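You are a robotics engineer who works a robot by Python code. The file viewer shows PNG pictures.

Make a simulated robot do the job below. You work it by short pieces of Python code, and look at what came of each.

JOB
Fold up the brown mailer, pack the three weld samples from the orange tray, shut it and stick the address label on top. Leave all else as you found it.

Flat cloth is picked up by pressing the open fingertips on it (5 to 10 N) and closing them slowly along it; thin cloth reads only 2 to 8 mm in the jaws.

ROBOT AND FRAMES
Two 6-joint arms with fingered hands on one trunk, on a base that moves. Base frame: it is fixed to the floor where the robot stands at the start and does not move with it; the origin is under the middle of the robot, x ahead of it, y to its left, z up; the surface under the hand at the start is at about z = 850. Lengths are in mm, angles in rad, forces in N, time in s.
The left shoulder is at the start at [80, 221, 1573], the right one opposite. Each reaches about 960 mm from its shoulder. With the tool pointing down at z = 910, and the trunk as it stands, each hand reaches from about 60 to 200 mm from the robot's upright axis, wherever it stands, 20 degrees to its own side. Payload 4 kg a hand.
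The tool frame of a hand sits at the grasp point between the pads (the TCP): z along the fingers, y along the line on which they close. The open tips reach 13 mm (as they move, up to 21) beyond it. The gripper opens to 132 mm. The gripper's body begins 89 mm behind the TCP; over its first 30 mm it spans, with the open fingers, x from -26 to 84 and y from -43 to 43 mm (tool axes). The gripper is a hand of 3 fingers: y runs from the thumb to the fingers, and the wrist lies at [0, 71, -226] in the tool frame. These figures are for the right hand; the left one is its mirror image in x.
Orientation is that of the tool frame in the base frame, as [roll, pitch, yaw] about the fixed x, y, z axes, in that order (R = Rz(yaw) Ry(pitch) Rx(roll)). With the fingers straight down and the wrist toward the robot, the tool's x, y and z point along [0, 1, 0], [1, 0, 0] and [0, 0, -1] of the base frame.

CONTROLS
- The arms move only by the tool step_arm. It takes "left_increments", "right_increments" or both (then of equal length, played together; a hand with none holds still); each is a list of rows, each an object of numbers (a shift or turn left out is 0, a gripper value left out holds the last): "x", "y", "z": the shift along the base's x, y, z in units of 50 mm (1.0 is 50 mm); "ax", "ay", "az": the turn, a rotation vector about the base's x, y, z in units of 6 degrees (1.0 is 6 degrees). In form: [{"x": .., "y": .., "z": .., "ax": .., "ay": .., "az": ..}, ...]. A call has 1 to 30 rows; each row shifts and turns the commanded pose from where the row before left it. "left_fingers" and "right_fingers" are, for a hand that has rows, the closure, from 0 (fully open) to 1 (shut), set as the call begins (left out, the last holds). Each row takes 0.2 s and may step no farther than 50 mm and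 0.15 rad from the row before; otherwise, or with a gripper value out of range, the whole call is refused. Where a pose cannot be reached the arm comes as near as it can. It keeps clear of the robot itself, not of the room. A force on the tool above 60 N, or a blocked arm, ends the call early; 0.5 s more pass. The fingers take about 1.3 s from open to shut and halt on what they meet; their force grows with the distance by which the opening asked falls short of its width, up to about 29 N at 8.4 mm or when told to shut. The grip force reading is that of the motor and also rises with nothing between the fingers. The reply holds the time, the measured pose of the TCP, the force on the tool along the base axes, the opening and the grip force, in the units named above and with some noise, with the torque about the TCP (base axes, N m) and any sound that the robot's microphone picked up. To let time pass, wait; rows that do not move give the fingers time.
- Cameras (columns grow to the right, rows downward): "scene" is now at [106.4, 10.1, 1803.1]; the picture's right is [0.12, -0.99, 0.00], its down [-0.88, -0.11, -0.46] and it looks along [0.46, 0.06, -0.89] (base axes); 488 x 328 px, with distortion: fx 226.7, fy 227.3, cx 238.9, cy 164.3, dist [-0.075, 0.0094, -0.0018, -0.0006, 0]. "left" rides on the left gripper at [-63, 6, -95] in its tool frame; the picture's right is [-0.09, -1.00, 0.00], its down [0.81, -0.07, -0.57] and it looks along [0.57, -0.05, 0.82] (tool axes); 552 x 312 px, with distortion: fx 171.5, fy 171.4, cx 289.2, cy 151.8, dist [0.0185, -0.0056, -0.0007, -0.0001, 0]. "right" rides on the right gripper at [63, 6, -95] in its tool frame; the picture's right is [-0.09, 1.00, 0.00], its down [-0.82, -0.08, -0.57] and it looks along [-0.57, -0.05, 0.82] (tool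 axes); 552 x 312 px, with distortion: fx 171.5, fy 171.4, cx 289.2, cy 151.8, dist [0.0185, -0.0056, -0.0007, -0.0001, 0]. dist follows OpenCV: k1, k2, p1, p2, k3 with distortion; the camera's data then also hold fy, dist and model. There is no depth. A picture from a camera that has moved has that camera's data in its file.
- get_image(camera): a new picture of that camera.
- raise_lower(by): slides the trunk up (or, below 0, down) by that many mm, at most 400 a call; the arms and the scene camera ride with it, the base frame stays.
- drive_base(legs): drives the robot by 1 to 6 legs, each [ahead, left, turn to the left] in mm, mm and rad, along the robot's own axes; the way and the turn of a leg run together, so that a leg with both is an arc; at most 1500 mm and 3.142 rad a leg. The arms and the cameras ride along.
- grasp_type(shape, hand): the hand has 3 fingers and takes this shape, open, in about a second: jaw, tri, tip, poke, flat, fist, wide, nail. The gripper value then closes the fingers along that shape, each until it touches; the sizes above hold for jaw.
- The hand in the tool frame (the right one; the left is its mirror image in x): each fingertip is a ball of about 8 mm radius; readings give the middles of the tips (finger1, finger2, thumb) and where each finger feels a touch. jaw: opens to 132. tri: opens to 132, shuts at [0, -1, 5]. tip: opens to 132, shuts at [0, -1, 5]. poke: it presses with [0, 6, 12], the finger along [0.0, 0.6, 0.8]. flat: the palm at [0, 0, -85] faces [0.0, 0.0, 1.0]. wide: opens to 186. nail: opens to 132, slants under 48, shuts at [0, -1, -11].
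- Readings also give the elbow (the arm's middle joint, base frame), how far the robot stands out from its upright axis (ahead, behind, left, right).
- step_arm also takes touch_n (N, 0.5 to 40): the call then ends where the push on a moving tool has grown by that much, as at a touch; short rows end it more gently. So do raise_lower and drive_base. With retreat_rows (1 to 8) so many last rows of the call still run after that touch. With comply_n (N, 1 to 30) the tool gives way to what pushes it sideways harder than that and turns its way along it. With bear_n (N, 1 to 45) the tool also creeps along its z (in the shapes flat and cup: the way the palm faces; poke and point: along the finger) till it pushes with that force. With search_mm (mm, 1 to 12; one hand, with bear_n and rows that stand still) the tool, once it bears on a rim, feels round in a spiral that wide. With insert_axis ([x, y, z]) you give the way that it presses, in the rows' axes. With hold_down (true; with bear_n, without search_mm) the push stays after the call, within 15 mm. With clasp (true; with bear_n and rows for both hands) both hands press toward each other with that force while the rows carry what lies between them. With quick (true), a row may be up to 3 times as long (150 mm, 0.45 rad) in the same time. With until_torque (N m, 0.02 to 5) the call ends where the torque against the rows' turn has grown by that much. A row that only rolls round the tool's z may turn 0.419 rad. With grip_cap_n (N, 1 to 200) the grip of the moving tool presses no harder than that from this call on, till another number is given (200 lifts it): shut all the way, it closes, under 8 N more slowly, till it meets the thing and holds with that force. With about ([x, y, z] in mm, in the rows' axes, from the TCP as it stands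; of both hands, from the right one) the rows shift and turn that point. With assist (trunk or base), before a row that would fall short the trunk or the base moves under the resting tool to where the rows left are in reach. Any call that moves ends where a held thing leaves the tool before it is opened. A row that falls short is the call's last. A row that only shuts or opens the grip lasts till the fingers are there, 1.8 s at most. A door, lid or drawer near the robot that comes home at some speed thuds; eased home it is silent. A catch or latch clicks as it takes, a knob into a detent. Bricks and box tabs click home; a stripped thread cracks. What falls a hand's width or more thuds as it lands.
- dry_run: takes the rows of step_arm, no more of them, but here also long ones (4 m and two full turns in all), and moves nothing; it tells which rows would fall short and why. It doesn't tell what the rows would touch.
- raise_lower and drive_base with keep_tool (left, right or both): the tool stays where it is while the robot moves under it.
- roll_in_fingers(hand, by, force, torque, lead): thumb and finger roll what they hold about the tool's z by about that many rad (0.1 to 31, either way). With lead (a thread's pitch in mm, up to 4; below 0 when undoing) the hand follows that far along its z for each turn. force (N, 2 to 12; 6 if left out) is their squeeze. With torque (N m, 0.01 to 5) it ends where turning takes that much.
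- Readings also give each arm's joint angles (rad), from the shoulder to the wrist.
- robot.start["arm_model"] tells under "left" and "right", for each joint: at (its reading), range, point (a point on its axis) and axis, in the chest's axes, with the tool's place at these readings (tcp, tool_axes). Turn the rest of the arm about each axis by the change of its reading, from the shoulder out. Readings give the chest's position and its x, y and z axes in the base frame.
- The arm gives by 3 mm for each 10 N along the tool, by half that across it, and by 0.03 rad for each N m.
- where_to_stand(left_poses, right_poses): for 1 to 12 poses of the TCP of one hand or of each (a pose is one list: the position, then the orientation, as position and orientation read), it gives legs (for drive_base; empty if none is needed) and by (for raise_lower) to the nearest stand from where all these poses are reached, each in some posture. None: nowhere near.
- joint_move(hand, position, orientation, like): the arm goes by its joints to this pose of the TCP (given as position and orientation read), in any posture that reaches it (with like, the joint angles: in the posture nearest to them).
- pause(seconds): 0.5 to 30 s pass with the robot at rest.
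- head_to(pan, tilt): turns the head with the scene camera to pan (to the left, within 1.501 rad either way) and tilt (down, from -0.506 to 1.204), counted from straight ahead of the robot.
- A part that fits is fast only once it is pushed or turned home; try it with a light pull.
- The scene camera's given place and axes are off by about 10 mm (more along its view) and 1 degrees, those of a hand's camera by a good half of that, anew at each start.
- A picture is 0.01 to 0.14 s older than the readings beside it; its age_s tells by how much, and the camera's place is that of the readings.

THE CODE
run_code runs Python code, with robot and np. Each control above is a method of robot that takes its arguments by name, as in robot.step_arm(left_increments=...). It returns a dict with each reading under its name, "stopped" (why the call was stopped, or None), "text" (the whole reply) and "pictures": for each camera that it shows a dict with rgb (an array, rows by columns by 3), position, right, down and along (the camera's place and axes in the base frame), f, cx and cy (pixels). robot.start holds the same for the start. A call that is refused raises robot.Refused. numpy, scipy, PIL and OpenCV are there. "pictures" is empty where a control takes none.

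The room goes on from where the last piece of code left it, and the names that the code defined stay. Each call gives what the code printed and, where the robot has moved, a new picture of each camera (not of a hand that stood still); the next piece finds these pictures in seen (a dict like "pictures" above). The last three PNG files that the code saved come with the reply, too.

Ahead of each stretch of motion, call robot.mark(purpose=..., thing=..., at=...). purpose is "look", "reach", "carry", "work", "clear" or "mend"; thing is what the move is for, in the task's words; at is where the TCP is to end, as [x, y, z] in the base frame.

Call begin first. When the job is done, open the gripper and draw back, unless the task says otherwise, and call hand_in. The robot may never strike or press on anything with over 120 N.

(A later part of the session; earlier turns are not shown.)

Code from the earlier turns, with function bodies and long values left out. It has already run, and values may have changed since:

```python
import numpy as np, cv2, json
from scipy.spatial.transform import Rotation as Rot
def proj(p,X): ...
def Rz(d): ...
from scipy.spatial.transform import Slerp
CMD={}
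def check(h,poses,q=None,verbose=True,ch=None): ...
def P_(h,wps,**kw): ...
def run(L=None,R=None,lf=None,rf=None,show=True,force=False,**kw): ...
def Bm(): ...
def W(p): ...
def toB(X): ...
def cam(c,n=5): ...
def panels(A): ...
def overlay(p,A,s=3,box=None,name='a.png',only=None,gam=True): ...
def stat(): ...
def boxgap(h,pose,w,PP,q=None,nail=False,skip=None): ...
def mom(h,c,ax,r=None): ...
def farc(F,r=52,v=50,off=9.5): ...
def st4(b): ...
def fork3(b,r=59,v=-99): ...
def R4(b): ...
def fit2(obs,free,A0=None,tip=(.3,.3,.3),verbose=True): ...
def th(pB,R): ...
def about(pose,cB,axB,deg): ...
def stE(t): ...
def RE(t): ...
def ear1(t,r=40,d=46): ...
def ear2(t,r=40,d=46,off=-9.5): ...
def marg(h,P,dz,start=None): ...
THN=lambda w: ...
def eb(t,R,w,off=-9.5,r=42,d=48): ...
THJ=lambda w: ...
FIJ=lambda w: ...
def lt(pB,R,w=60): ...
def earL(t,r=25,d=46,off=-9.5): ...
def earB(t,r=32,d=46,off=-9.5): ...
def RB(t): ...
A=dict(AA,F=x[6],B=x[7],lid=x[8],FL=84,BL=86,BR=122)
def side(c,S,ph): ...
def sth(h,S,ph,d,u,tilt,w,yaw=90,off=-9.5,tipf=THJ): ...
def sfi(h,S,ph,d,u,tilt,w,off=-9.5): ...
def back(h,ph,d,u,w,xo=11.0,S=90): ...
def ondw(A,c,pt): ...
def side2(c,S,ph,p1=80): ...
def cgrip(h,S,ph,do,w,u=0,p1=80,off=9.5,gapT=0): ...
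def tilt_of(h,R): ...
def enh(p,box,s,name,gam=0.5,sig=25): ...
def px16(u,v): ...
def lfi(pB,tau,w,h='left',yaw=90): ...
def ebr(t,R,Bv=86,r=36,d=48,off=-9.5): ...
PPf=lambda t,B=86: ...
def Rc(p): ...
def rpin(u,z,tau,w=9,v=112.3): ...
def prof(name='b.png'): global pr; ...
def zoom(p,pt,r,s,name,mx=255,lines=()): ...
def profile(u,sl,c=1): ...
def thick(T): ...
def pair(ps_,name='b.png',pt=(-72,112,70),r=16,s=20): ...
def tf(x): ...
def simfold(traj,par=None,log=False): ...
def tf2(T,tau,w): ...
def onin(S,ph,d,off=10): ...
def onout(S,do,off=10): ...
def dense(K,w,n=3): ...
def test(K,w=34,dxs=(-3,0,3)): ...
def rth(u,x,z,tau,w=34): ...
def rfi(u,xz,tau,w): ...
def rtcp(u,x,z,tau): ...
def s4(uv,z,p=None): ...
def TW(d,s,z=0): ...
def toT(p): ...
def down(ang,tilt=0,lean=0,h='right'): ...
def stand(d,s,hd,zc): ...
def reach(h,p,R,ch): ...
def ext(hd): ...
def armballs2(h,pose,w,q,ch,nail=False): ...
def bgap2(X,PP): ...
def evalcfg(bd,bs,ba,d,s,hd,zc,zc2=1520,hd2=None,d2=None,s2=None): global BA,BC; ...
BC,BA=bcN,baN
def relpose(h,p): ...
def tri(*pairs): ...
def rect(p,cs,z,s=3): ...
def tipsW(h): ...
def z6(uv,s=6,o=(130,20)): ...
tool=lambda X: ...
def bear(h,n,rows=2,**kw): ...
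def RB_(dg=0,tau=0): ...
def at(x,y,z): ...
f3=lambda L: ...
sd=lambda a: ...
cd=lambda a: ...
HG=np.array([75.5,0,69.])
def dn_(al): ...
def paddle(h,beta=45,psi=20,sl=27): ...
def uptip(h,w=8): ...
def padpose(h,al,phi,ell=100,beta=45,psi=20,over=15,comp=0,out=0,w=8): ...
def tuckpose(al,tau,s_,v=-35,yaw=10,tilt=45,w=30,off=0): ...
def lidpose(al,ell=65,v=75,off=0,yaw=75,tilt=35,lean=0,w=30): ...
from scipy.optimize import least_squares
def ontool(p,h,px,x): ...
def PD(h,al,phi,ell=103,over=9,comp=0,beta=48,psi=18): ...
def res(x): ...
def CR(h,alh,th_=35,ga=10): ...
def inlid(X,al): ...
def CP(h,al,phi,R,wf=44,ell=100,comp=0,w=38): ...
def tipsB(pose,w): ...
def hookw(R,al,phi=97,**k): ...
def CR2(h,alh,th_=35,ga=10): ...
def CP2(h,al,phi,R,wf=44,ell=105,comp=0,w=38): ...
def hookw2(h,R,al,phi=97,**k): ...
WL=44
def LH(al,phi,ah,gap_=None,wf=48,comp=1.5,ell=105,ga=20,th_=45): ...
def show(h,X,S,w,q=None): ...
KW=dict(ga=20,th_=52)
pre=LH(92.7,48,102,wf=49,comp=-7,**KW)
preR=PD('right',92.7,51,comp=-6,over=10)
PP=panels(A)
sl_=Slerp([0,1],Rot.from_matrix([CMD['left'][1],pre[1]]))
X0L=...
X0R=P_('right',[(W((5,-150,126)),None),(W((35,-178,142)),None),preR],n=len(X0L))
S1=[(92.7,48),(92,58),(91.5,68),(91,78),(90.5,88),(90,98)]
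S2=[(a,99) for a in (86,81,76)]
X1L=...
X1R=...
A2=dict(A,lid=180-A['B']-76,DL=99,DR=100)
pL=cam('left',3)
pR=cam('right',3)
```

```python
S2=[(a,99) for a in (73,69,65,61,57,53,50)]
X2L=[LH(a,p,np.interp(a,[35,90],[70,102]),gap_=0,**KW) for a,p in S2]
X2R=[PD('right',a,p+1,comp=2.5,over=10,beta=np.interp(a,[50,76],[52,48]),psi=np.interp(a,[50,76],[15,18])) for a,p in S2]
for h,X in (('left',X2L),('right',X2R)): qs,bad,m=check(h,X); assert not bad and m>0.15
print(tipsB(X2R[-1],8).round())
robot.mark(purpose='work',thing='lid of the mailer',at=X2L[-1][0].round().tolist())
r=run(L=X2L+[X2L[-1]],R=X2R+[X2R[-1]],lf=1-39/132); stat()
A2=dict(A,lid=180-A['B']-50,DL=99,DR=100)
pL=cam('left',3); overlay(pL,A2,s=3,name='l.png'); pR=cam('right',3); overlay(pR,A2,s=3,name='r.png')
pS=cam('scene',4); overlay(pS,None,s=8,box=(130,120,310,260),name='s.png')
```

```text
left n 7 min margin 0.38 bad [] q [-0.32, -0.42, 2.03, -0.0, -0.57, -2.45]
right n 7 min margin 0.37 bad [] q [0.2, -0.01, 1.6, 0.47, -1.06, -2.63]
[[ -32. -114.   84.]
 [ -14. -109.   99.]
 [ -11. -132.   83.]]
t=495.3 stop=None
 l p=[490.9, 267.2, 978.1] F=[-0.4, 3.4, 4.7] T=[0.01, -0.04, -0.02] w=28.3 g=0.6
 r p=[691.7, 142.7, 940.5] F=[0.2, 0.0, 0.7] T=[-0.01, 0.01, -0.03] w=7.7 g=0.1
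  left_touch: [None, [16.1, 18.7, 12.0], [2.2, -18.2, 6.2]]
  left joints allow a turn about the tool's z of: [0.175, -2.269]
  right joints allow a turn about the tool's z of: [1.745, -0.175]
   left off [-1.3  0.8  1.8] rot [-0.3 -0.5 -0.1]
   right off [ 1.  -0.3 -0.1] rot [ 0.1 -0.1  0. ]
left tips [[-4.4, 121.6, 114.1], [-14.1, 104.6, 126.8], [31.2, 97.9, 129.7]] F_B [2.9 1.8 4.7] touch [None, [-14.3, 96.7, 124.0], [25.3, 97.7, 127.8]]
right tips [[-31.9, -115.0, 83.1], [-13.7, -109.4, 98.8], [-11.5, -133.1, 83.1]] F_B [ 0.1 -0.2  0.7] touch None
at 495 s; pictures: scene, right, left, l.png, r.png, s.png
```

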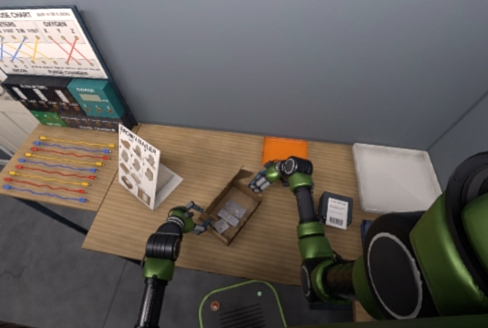

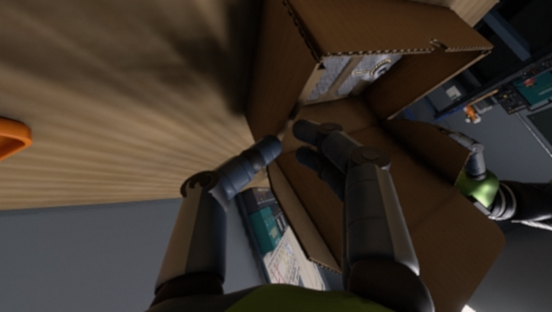

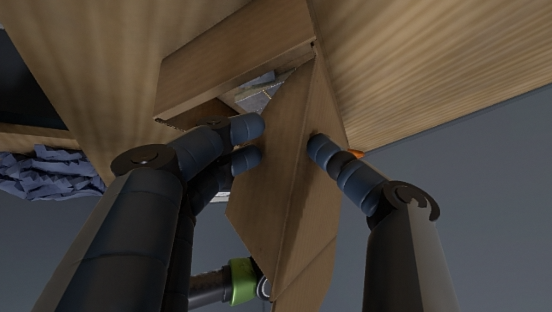

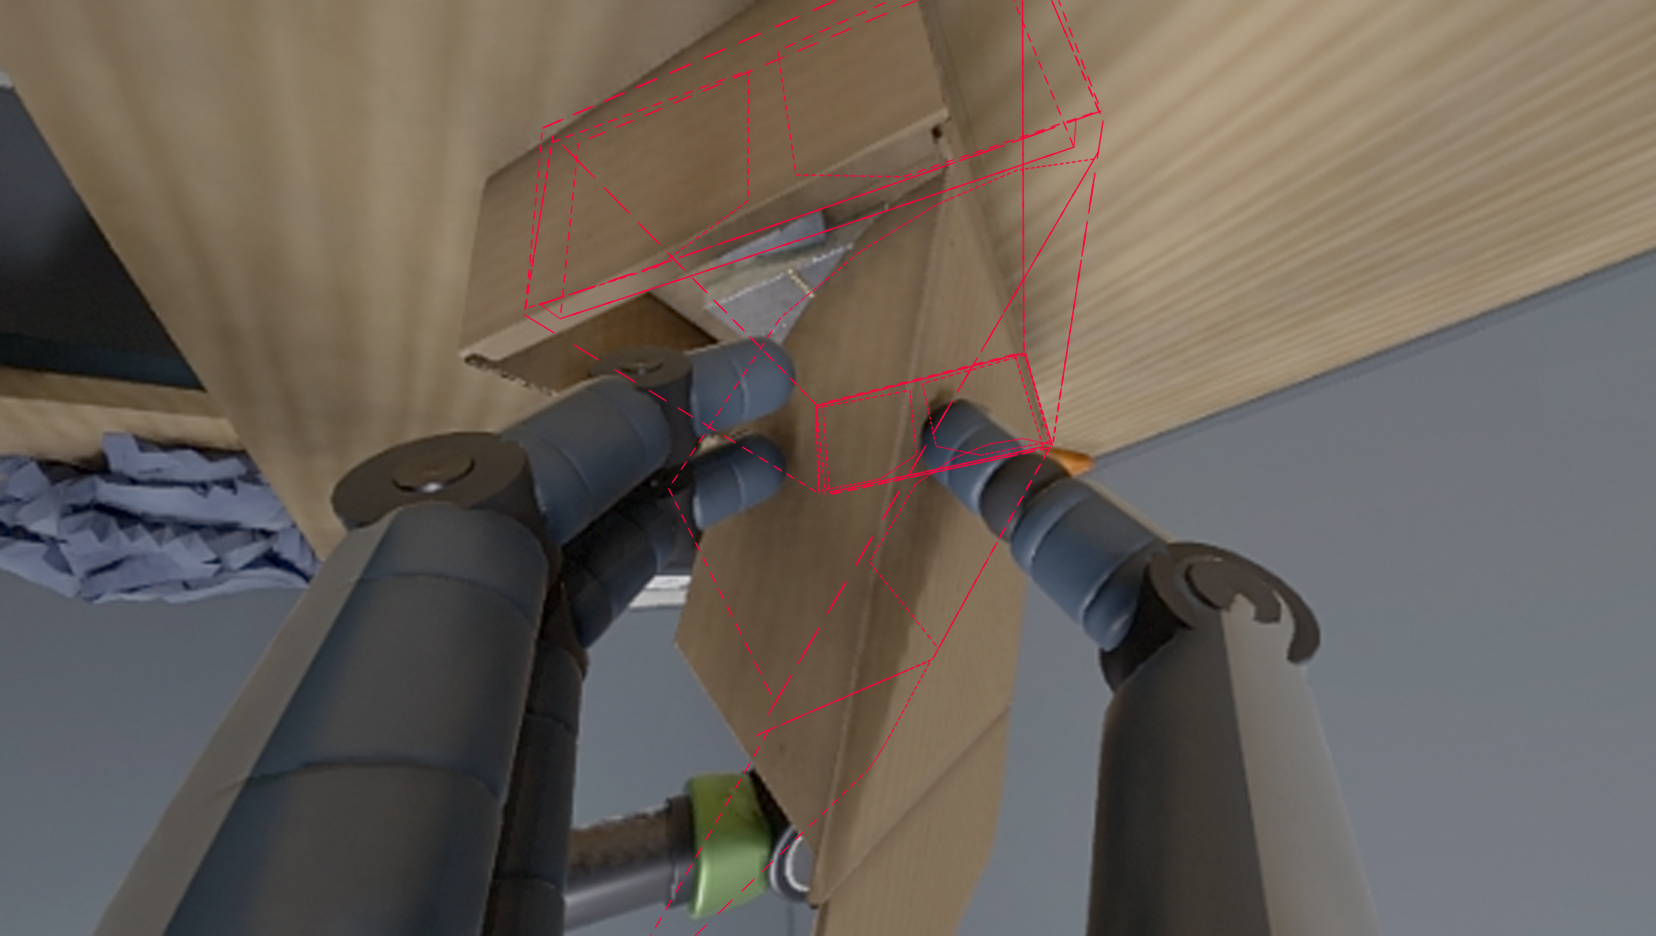

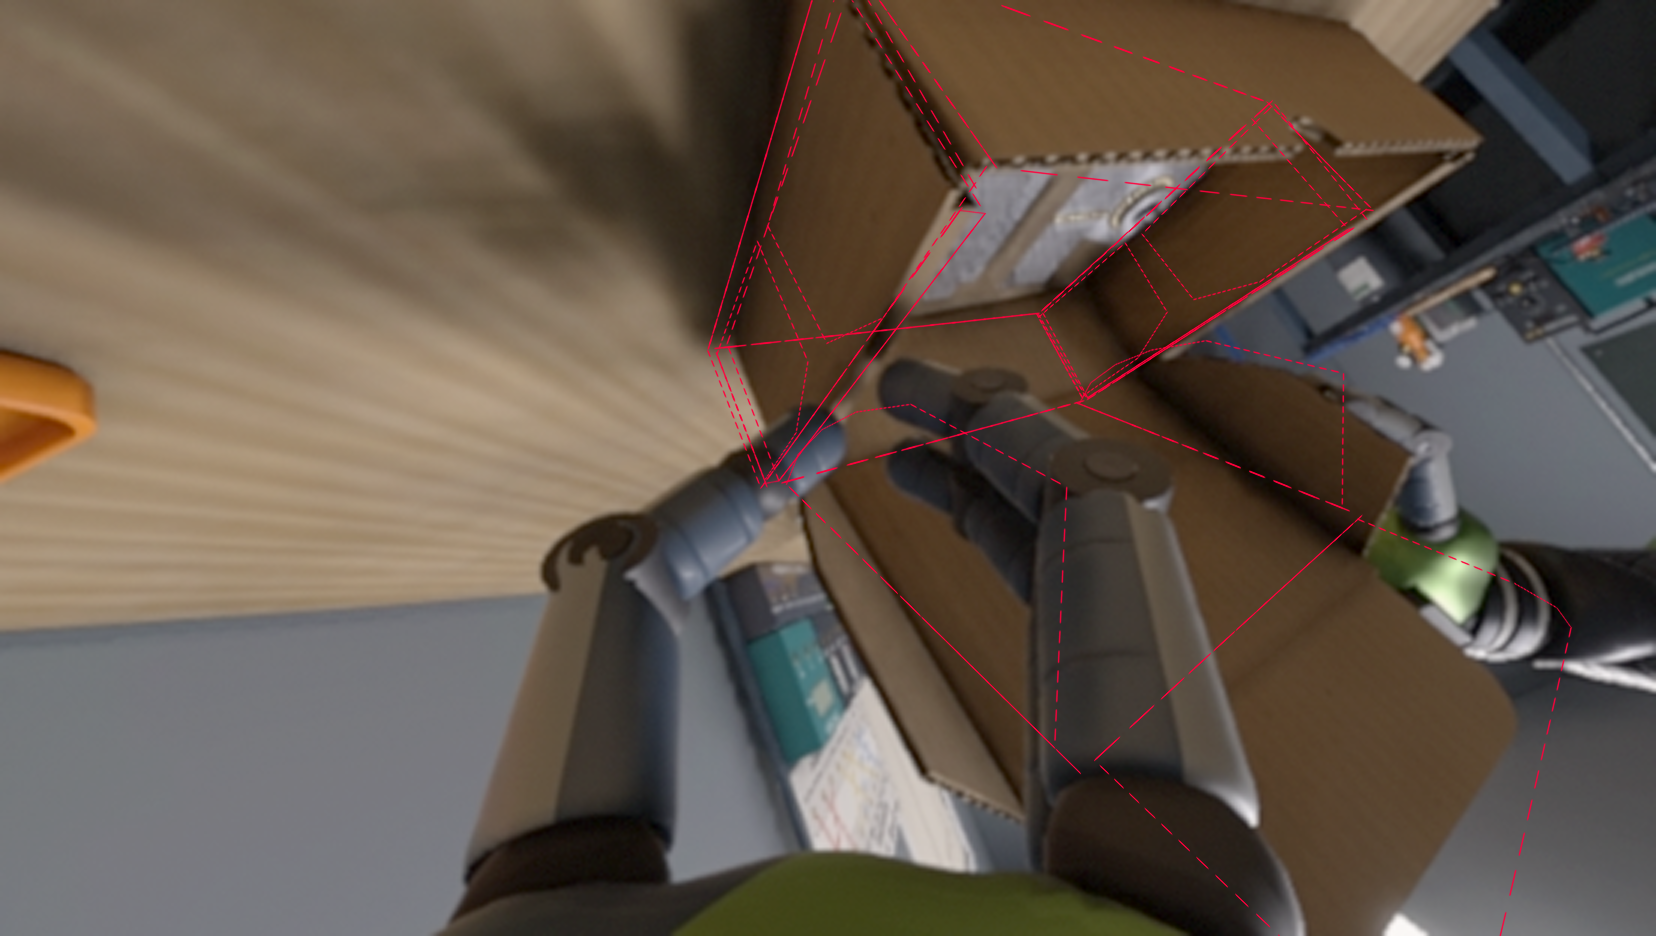

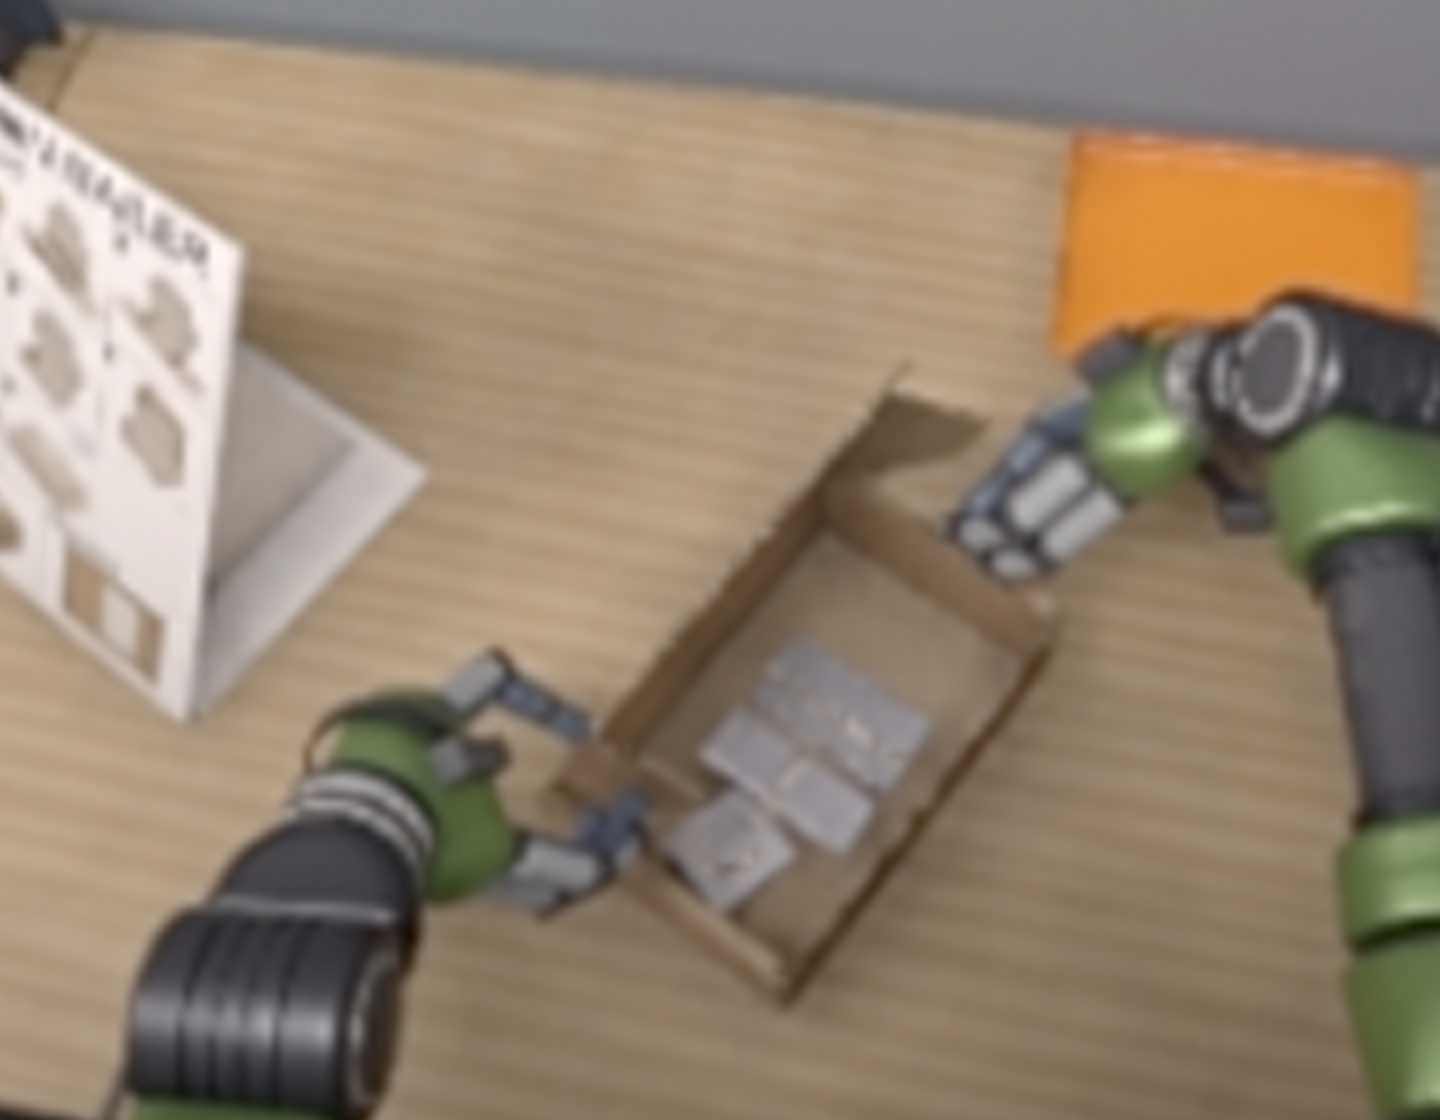

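```python
BC_old,BA_old=BC.copy(),BA
def Wx(x,p): return np.array([x[0],x[1],849.9])+Rz(x[2])@np.array(p,float)
def res(x):
    P=panels(dict(A,lid=x[3],DL=x[4],DR=x[5],F=x[6]))
    e1=proj(pL,[Wx(x,p) for p in ((-75,117,70),(-75,117,0),(75,117,70),P['DL'][5],P['DL'][6],P['lid'][3])])-f3([[463,355],[487,180],[947,115],[675,642],[813,905],[1005,705]])
    e2=proj(pR,[Wx(x,p) for p in (P['F'][3],P['F'][2],P['DR'][5],P['DL'][5],(75,-117,0),P['DL'][6])])-f3([[978,170],[1480,143],[922,772],[1412,460],[730,345],[1365,552]])
    return np.r_[e1.ravel(),e2.ravel()]
s_=least_squares(res,[BC[0],BC[1],BA+8,22,105,55,85],loss='soft_l1'); print(s_.x,s_.fun.round(1),'alpha',180-A['B']-s_.x[3])
x=s_.x; BC=np.array([x[0],x[1],849.9]); BA=x[2]; A.update(lid=x[3],DL=x[4],DR=x[5],F=x[6])
print('moved',(BC-BC_old)@Rz(BA_old),BA-BA_old,toT(BC))
overlay(pL,A,s=3,name='l.png'); overlay(pR,A,s=3,name='r.png'); overlay(pS,A,s=8,box=(130,120,310,260),name='s.png')
stat(); al=180-A['B']-A['lid']; print(inlid(toB(tipsW('left')),al).round(1))
```

```text
[575.4 196.9  73.   21.7 106.4  53.3  88.6] [ -3.8  -0.1  -2.8  -1.   -7.1   0.3  -0.1  -0.    0.4 -15.4   1.9  -0.8  -2.   -1.7  -2.8  -0.7  -0.7  -1.6  -1.   -1.9   1.9  -1.4  -2.7   1.8] alpha 69.81201246303488
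moved [-18.7   3.    0. ] 7.752644045757933 [242.3 232.7 849.9]
left tips [[30.2, 115.6, 114.1], [18.2, 100.0, 126.8], [62.2, 87.3, 129.7]] F_B [3.1 1.4 4.7] touch [None, [16.9, 92.2, 124.0], [56.4, 87.9, 127.8]]
right tips [[-29.1, -115.2, 83.1], [-10.3, -112.1, 98.8], [-11.3, -135.9, 83.1]] F_B [ 0.1 -0.2  0.7] touch None
[[ 57.9  27.  115.6]
 [ 74.1  33.8 100. ]
 [ 61.6  -8.5  87.3]]
at 495 s; pictures: l.png, r.png, s.png
```

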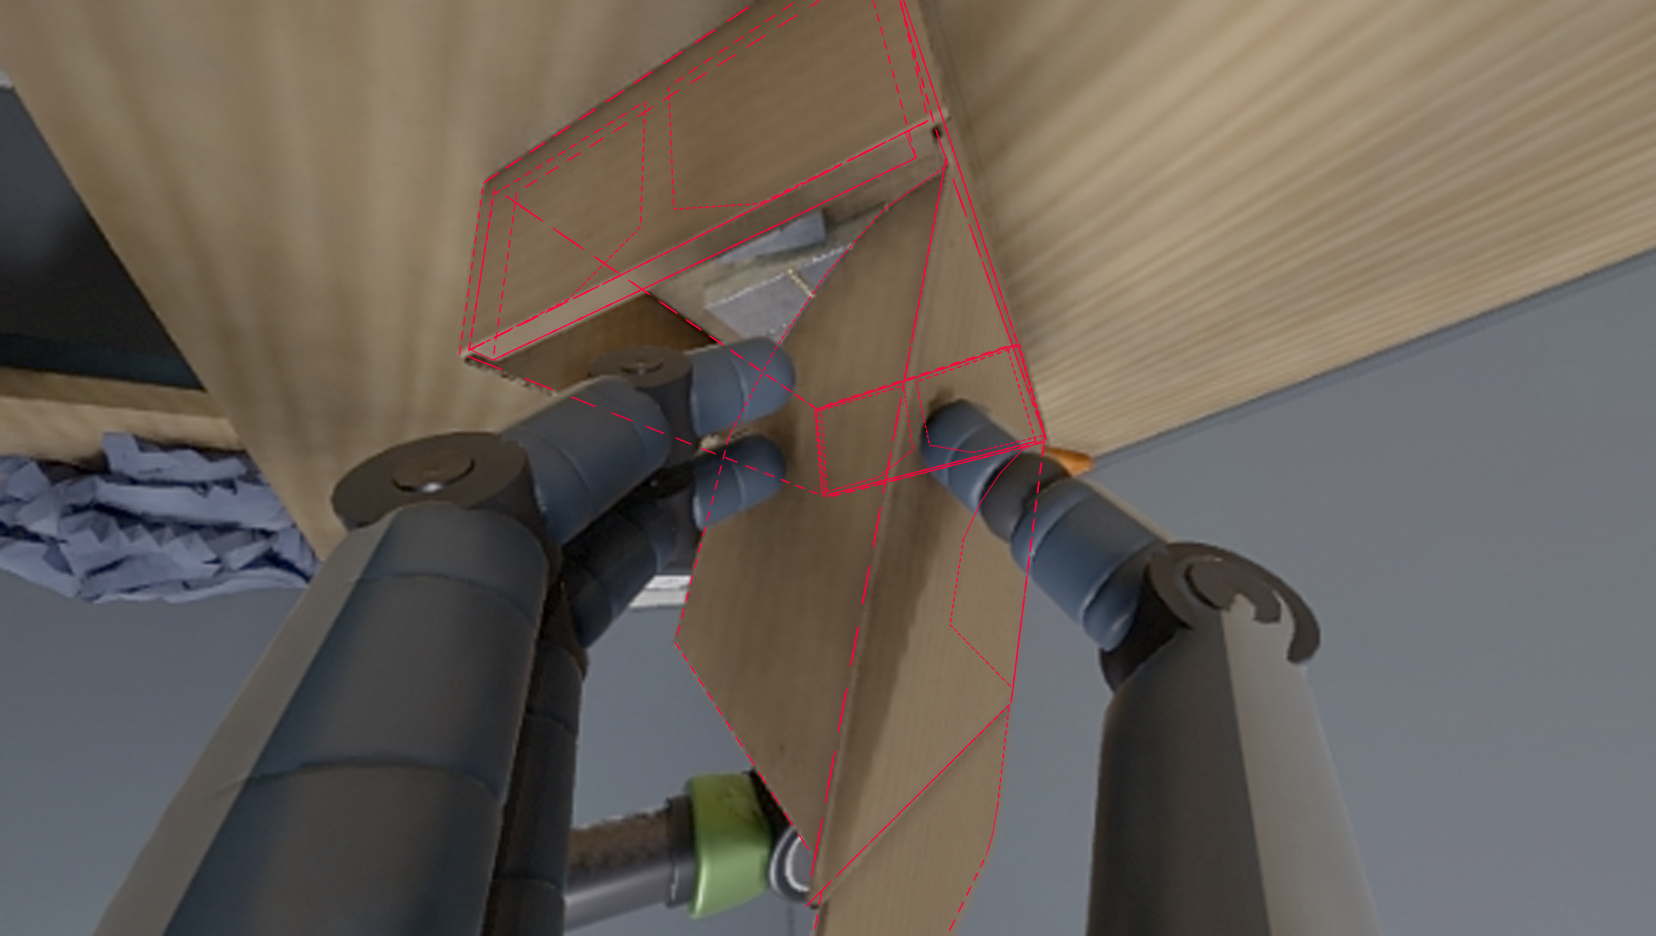

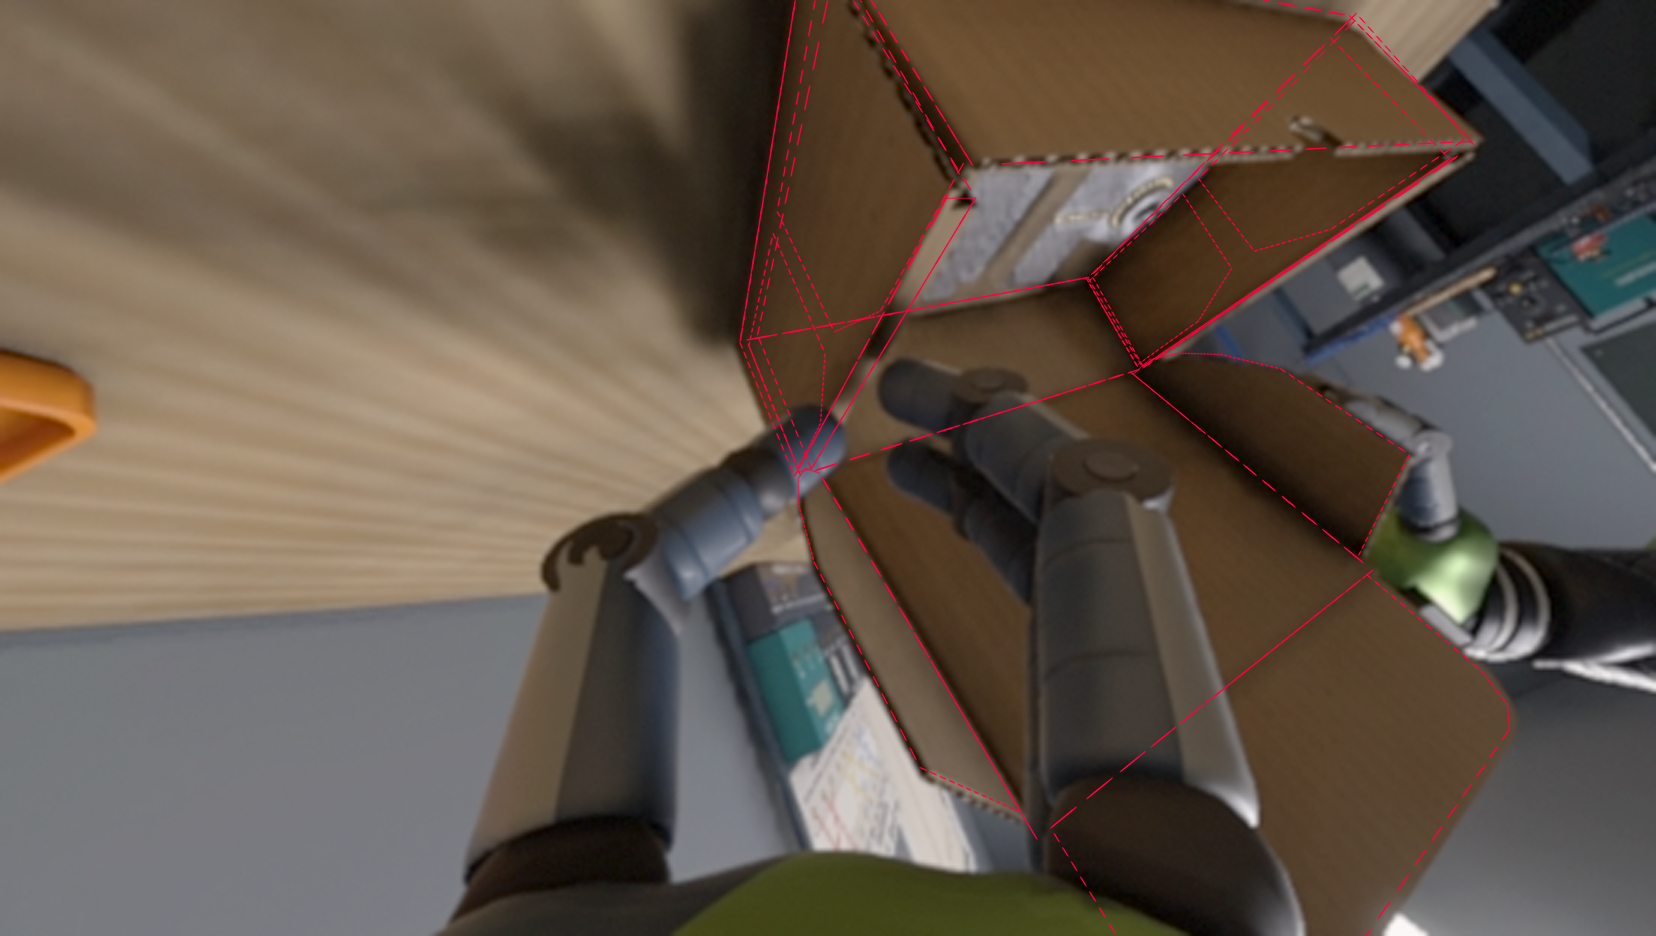

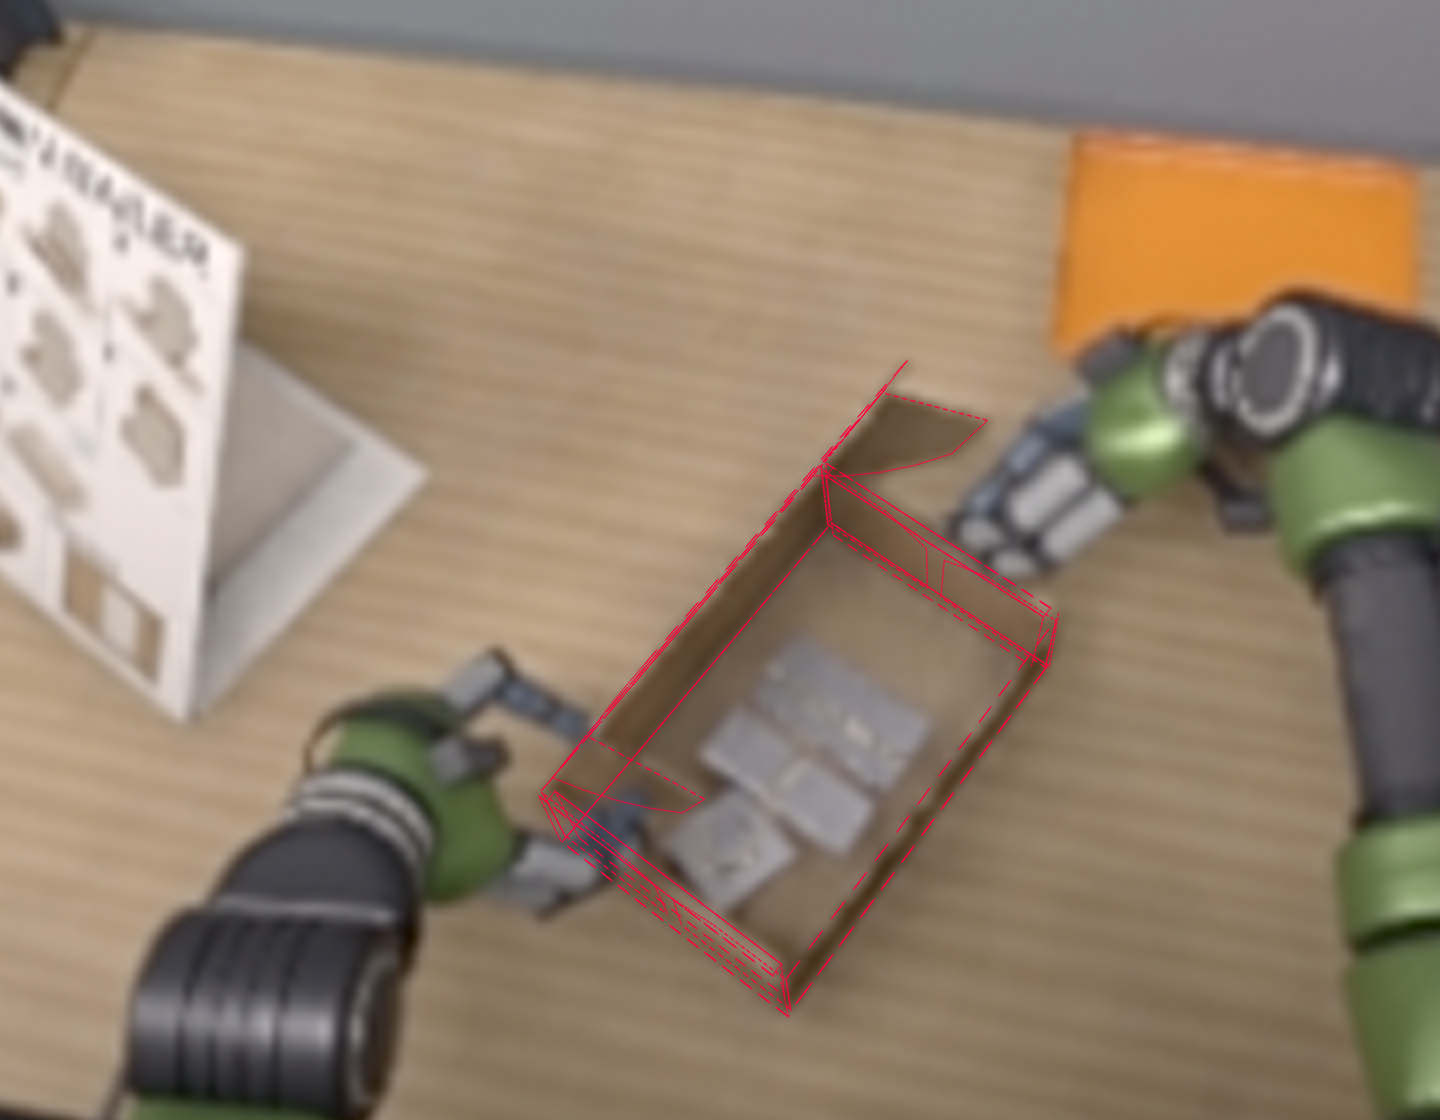

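```python
def hinge_rot(pose,deg,dB_=(0,0,0),frac=1.0,about=None):
    """open the lid by deg (>0) rigidly; the orientation follows by frac, turning about the B point 'about'"""
    ax=Bm()@np.array([0,1.,0]); Q=Rot.from_rotvec(ax*np.radians(deg)).as_matrix(); Qf=Rot.from_rotvec(ax*np.radians(deg*frac)).as_matrix(); o=W(HG)
    a=pose[0] if about is None else about
    return (o+Q@(a-o)+Qf@(pose[0]-a)+Bm()@np.array(dB_,float),Qf@pose[1])
L0=CMD['left']
print(inlid(tipsB(hinge_rot(L0,10),28),79.8).round(1))
preR=PD('right',78,53,comp=-7,over=19,ell=88,beta=50,psi=15)
X0R=P_('right',[(W((-18,-160,102)),None),(W((15,-188,120)),preR[1]),preR],step=22)
n=len(X0R)
X0L=[hinge_rot(L0,11*min(1,(i+1)/4),(0,4*min(1,(i+1)/4),0)) for i in range(n)]
qs,bad,m=check('left',X0L); assert not bad and m>0.15
qs,bad,m=check('right',X0R); assert not bad and m>0.15
for al in (70,78): print([min(boxgap('right',x,8,panels(dict(A,lid=180-A['B']-al)),q).values()) for x,q in zip(X0R,qs)])
S=[PD('right',al,98,comp=2.5,over=19,ell=88,beta=b,psi=15) for al,b in ((78,50),(65,52),(52,54))]; check('right',S,q=qs[-1]); print(tipsB(S[-1],8).round())
check('left',[hinge_rot(L0,a) for a in range(10,-36,-5)])[2]
```

```text
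[[ 72.8  36.   99.1]
 [ 56.4  29.7 115.5]
 [ 59.4  -6.9  86.8]]
left n 6 min margin 0.35 bad [] q [-0.15, -0.36, 2.01, 0.33, -0.75, -2.65]
right n 6 min margin 0.21 bad [] q [0.18, 0.24, 1.36, 0.56, -1.11, -2.75]
[15, 11, 10, 23, 23, 19]
[18, 20, 14, 21, 22, 16]
right n 3 min margin 0.27 bad [] q [0.17, 0.08, 1.5, 0.48, -1.12, -2.73]
[[ -15. -118.   82.]
 [   3. -113.   96.]
 [   6. -135.   80.]]
left n 10 min margin 0.37 bad [] q [-0.87, -0.47, 1.82, -1.58, -0.72, -1.24]
at 495 s; pictures: none, as the robot has not moved
```

```python
robot.mark(purpose='mend',thing='right dust flap',at=preR[0].round().tolist())
X0R=P_('right',[(W((-18,-160,102)),None),(W((15,-188,120)),preR[1]),preR],n=8)
X0L=[hinge_rot(L0,11*min(1,(i+1)/5),(0,4*min(1,(i+1)/5),0)) for i in range(8)]
r=run(L=X0L+[X0L[-1]]*2,R=X0R+[X0R[-1]]*2); stat()
A2=dict(A,lid=180-A['B']-78)
pL=cam('left',3); overlay(pL,A2,s=3,name='l.png'); pR=cam('right',3); overlay(pR,A2,s=3,name='r.png')
pS=cam('scene',4); overlay(pS,A2,s=8,box=(130,120,310,260),name='s.png')
```

```text
t=497.5 stop=None
 l p=[490.3, 277.1, 979.9] F=[-0.1, 1.5, 0.6] T=[0.0, 0.05, -0.07] w=27.4 g=1.0
 r p=[753.9, 187.6, 971.5] F=[-0.9, -0.3, -0.4] T=[0.0, -0.01, -0.02] w=7.7 g=0.1
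  left_mean force: [-0.28, 1.03, -0.24]
  left_touch: [None, [15.8, 22.3, 14.0], [2.0, -17.5, 8.0]]
  right_mean force: [0.08, 0.48, 0.15]
  left joints allow a turn about the tool's z of: [0.175, -1.92]
  right joints allow a turn about the tool's z of: [1.92, -0.175]
   left off [-1.4 -1.5 -1.7] rot [-0.1 -0.3 -0.2]
   right off [1.4 0.  1.1] rot [-0.2  0.  -0.1]
left tips [[37.1, 119.2, 118.5], [25.8, 105.0, 133.0], [71.4, 90.7, 127.8]] F_B [1.4 0.5 0.6] touch [None, [22.2, 96.6, 128.9], [64.2, 90.7, 125.4]]
right tips [[30.8, -163.0, 113.8], [48.6, -157.6, 130.1], [51.1, -181.2, 114.2]] F_B [-0.6  0.8 -0.4] touch None
at 497 s; pictures: scene, right, left, l.png, r.png, s.png
```

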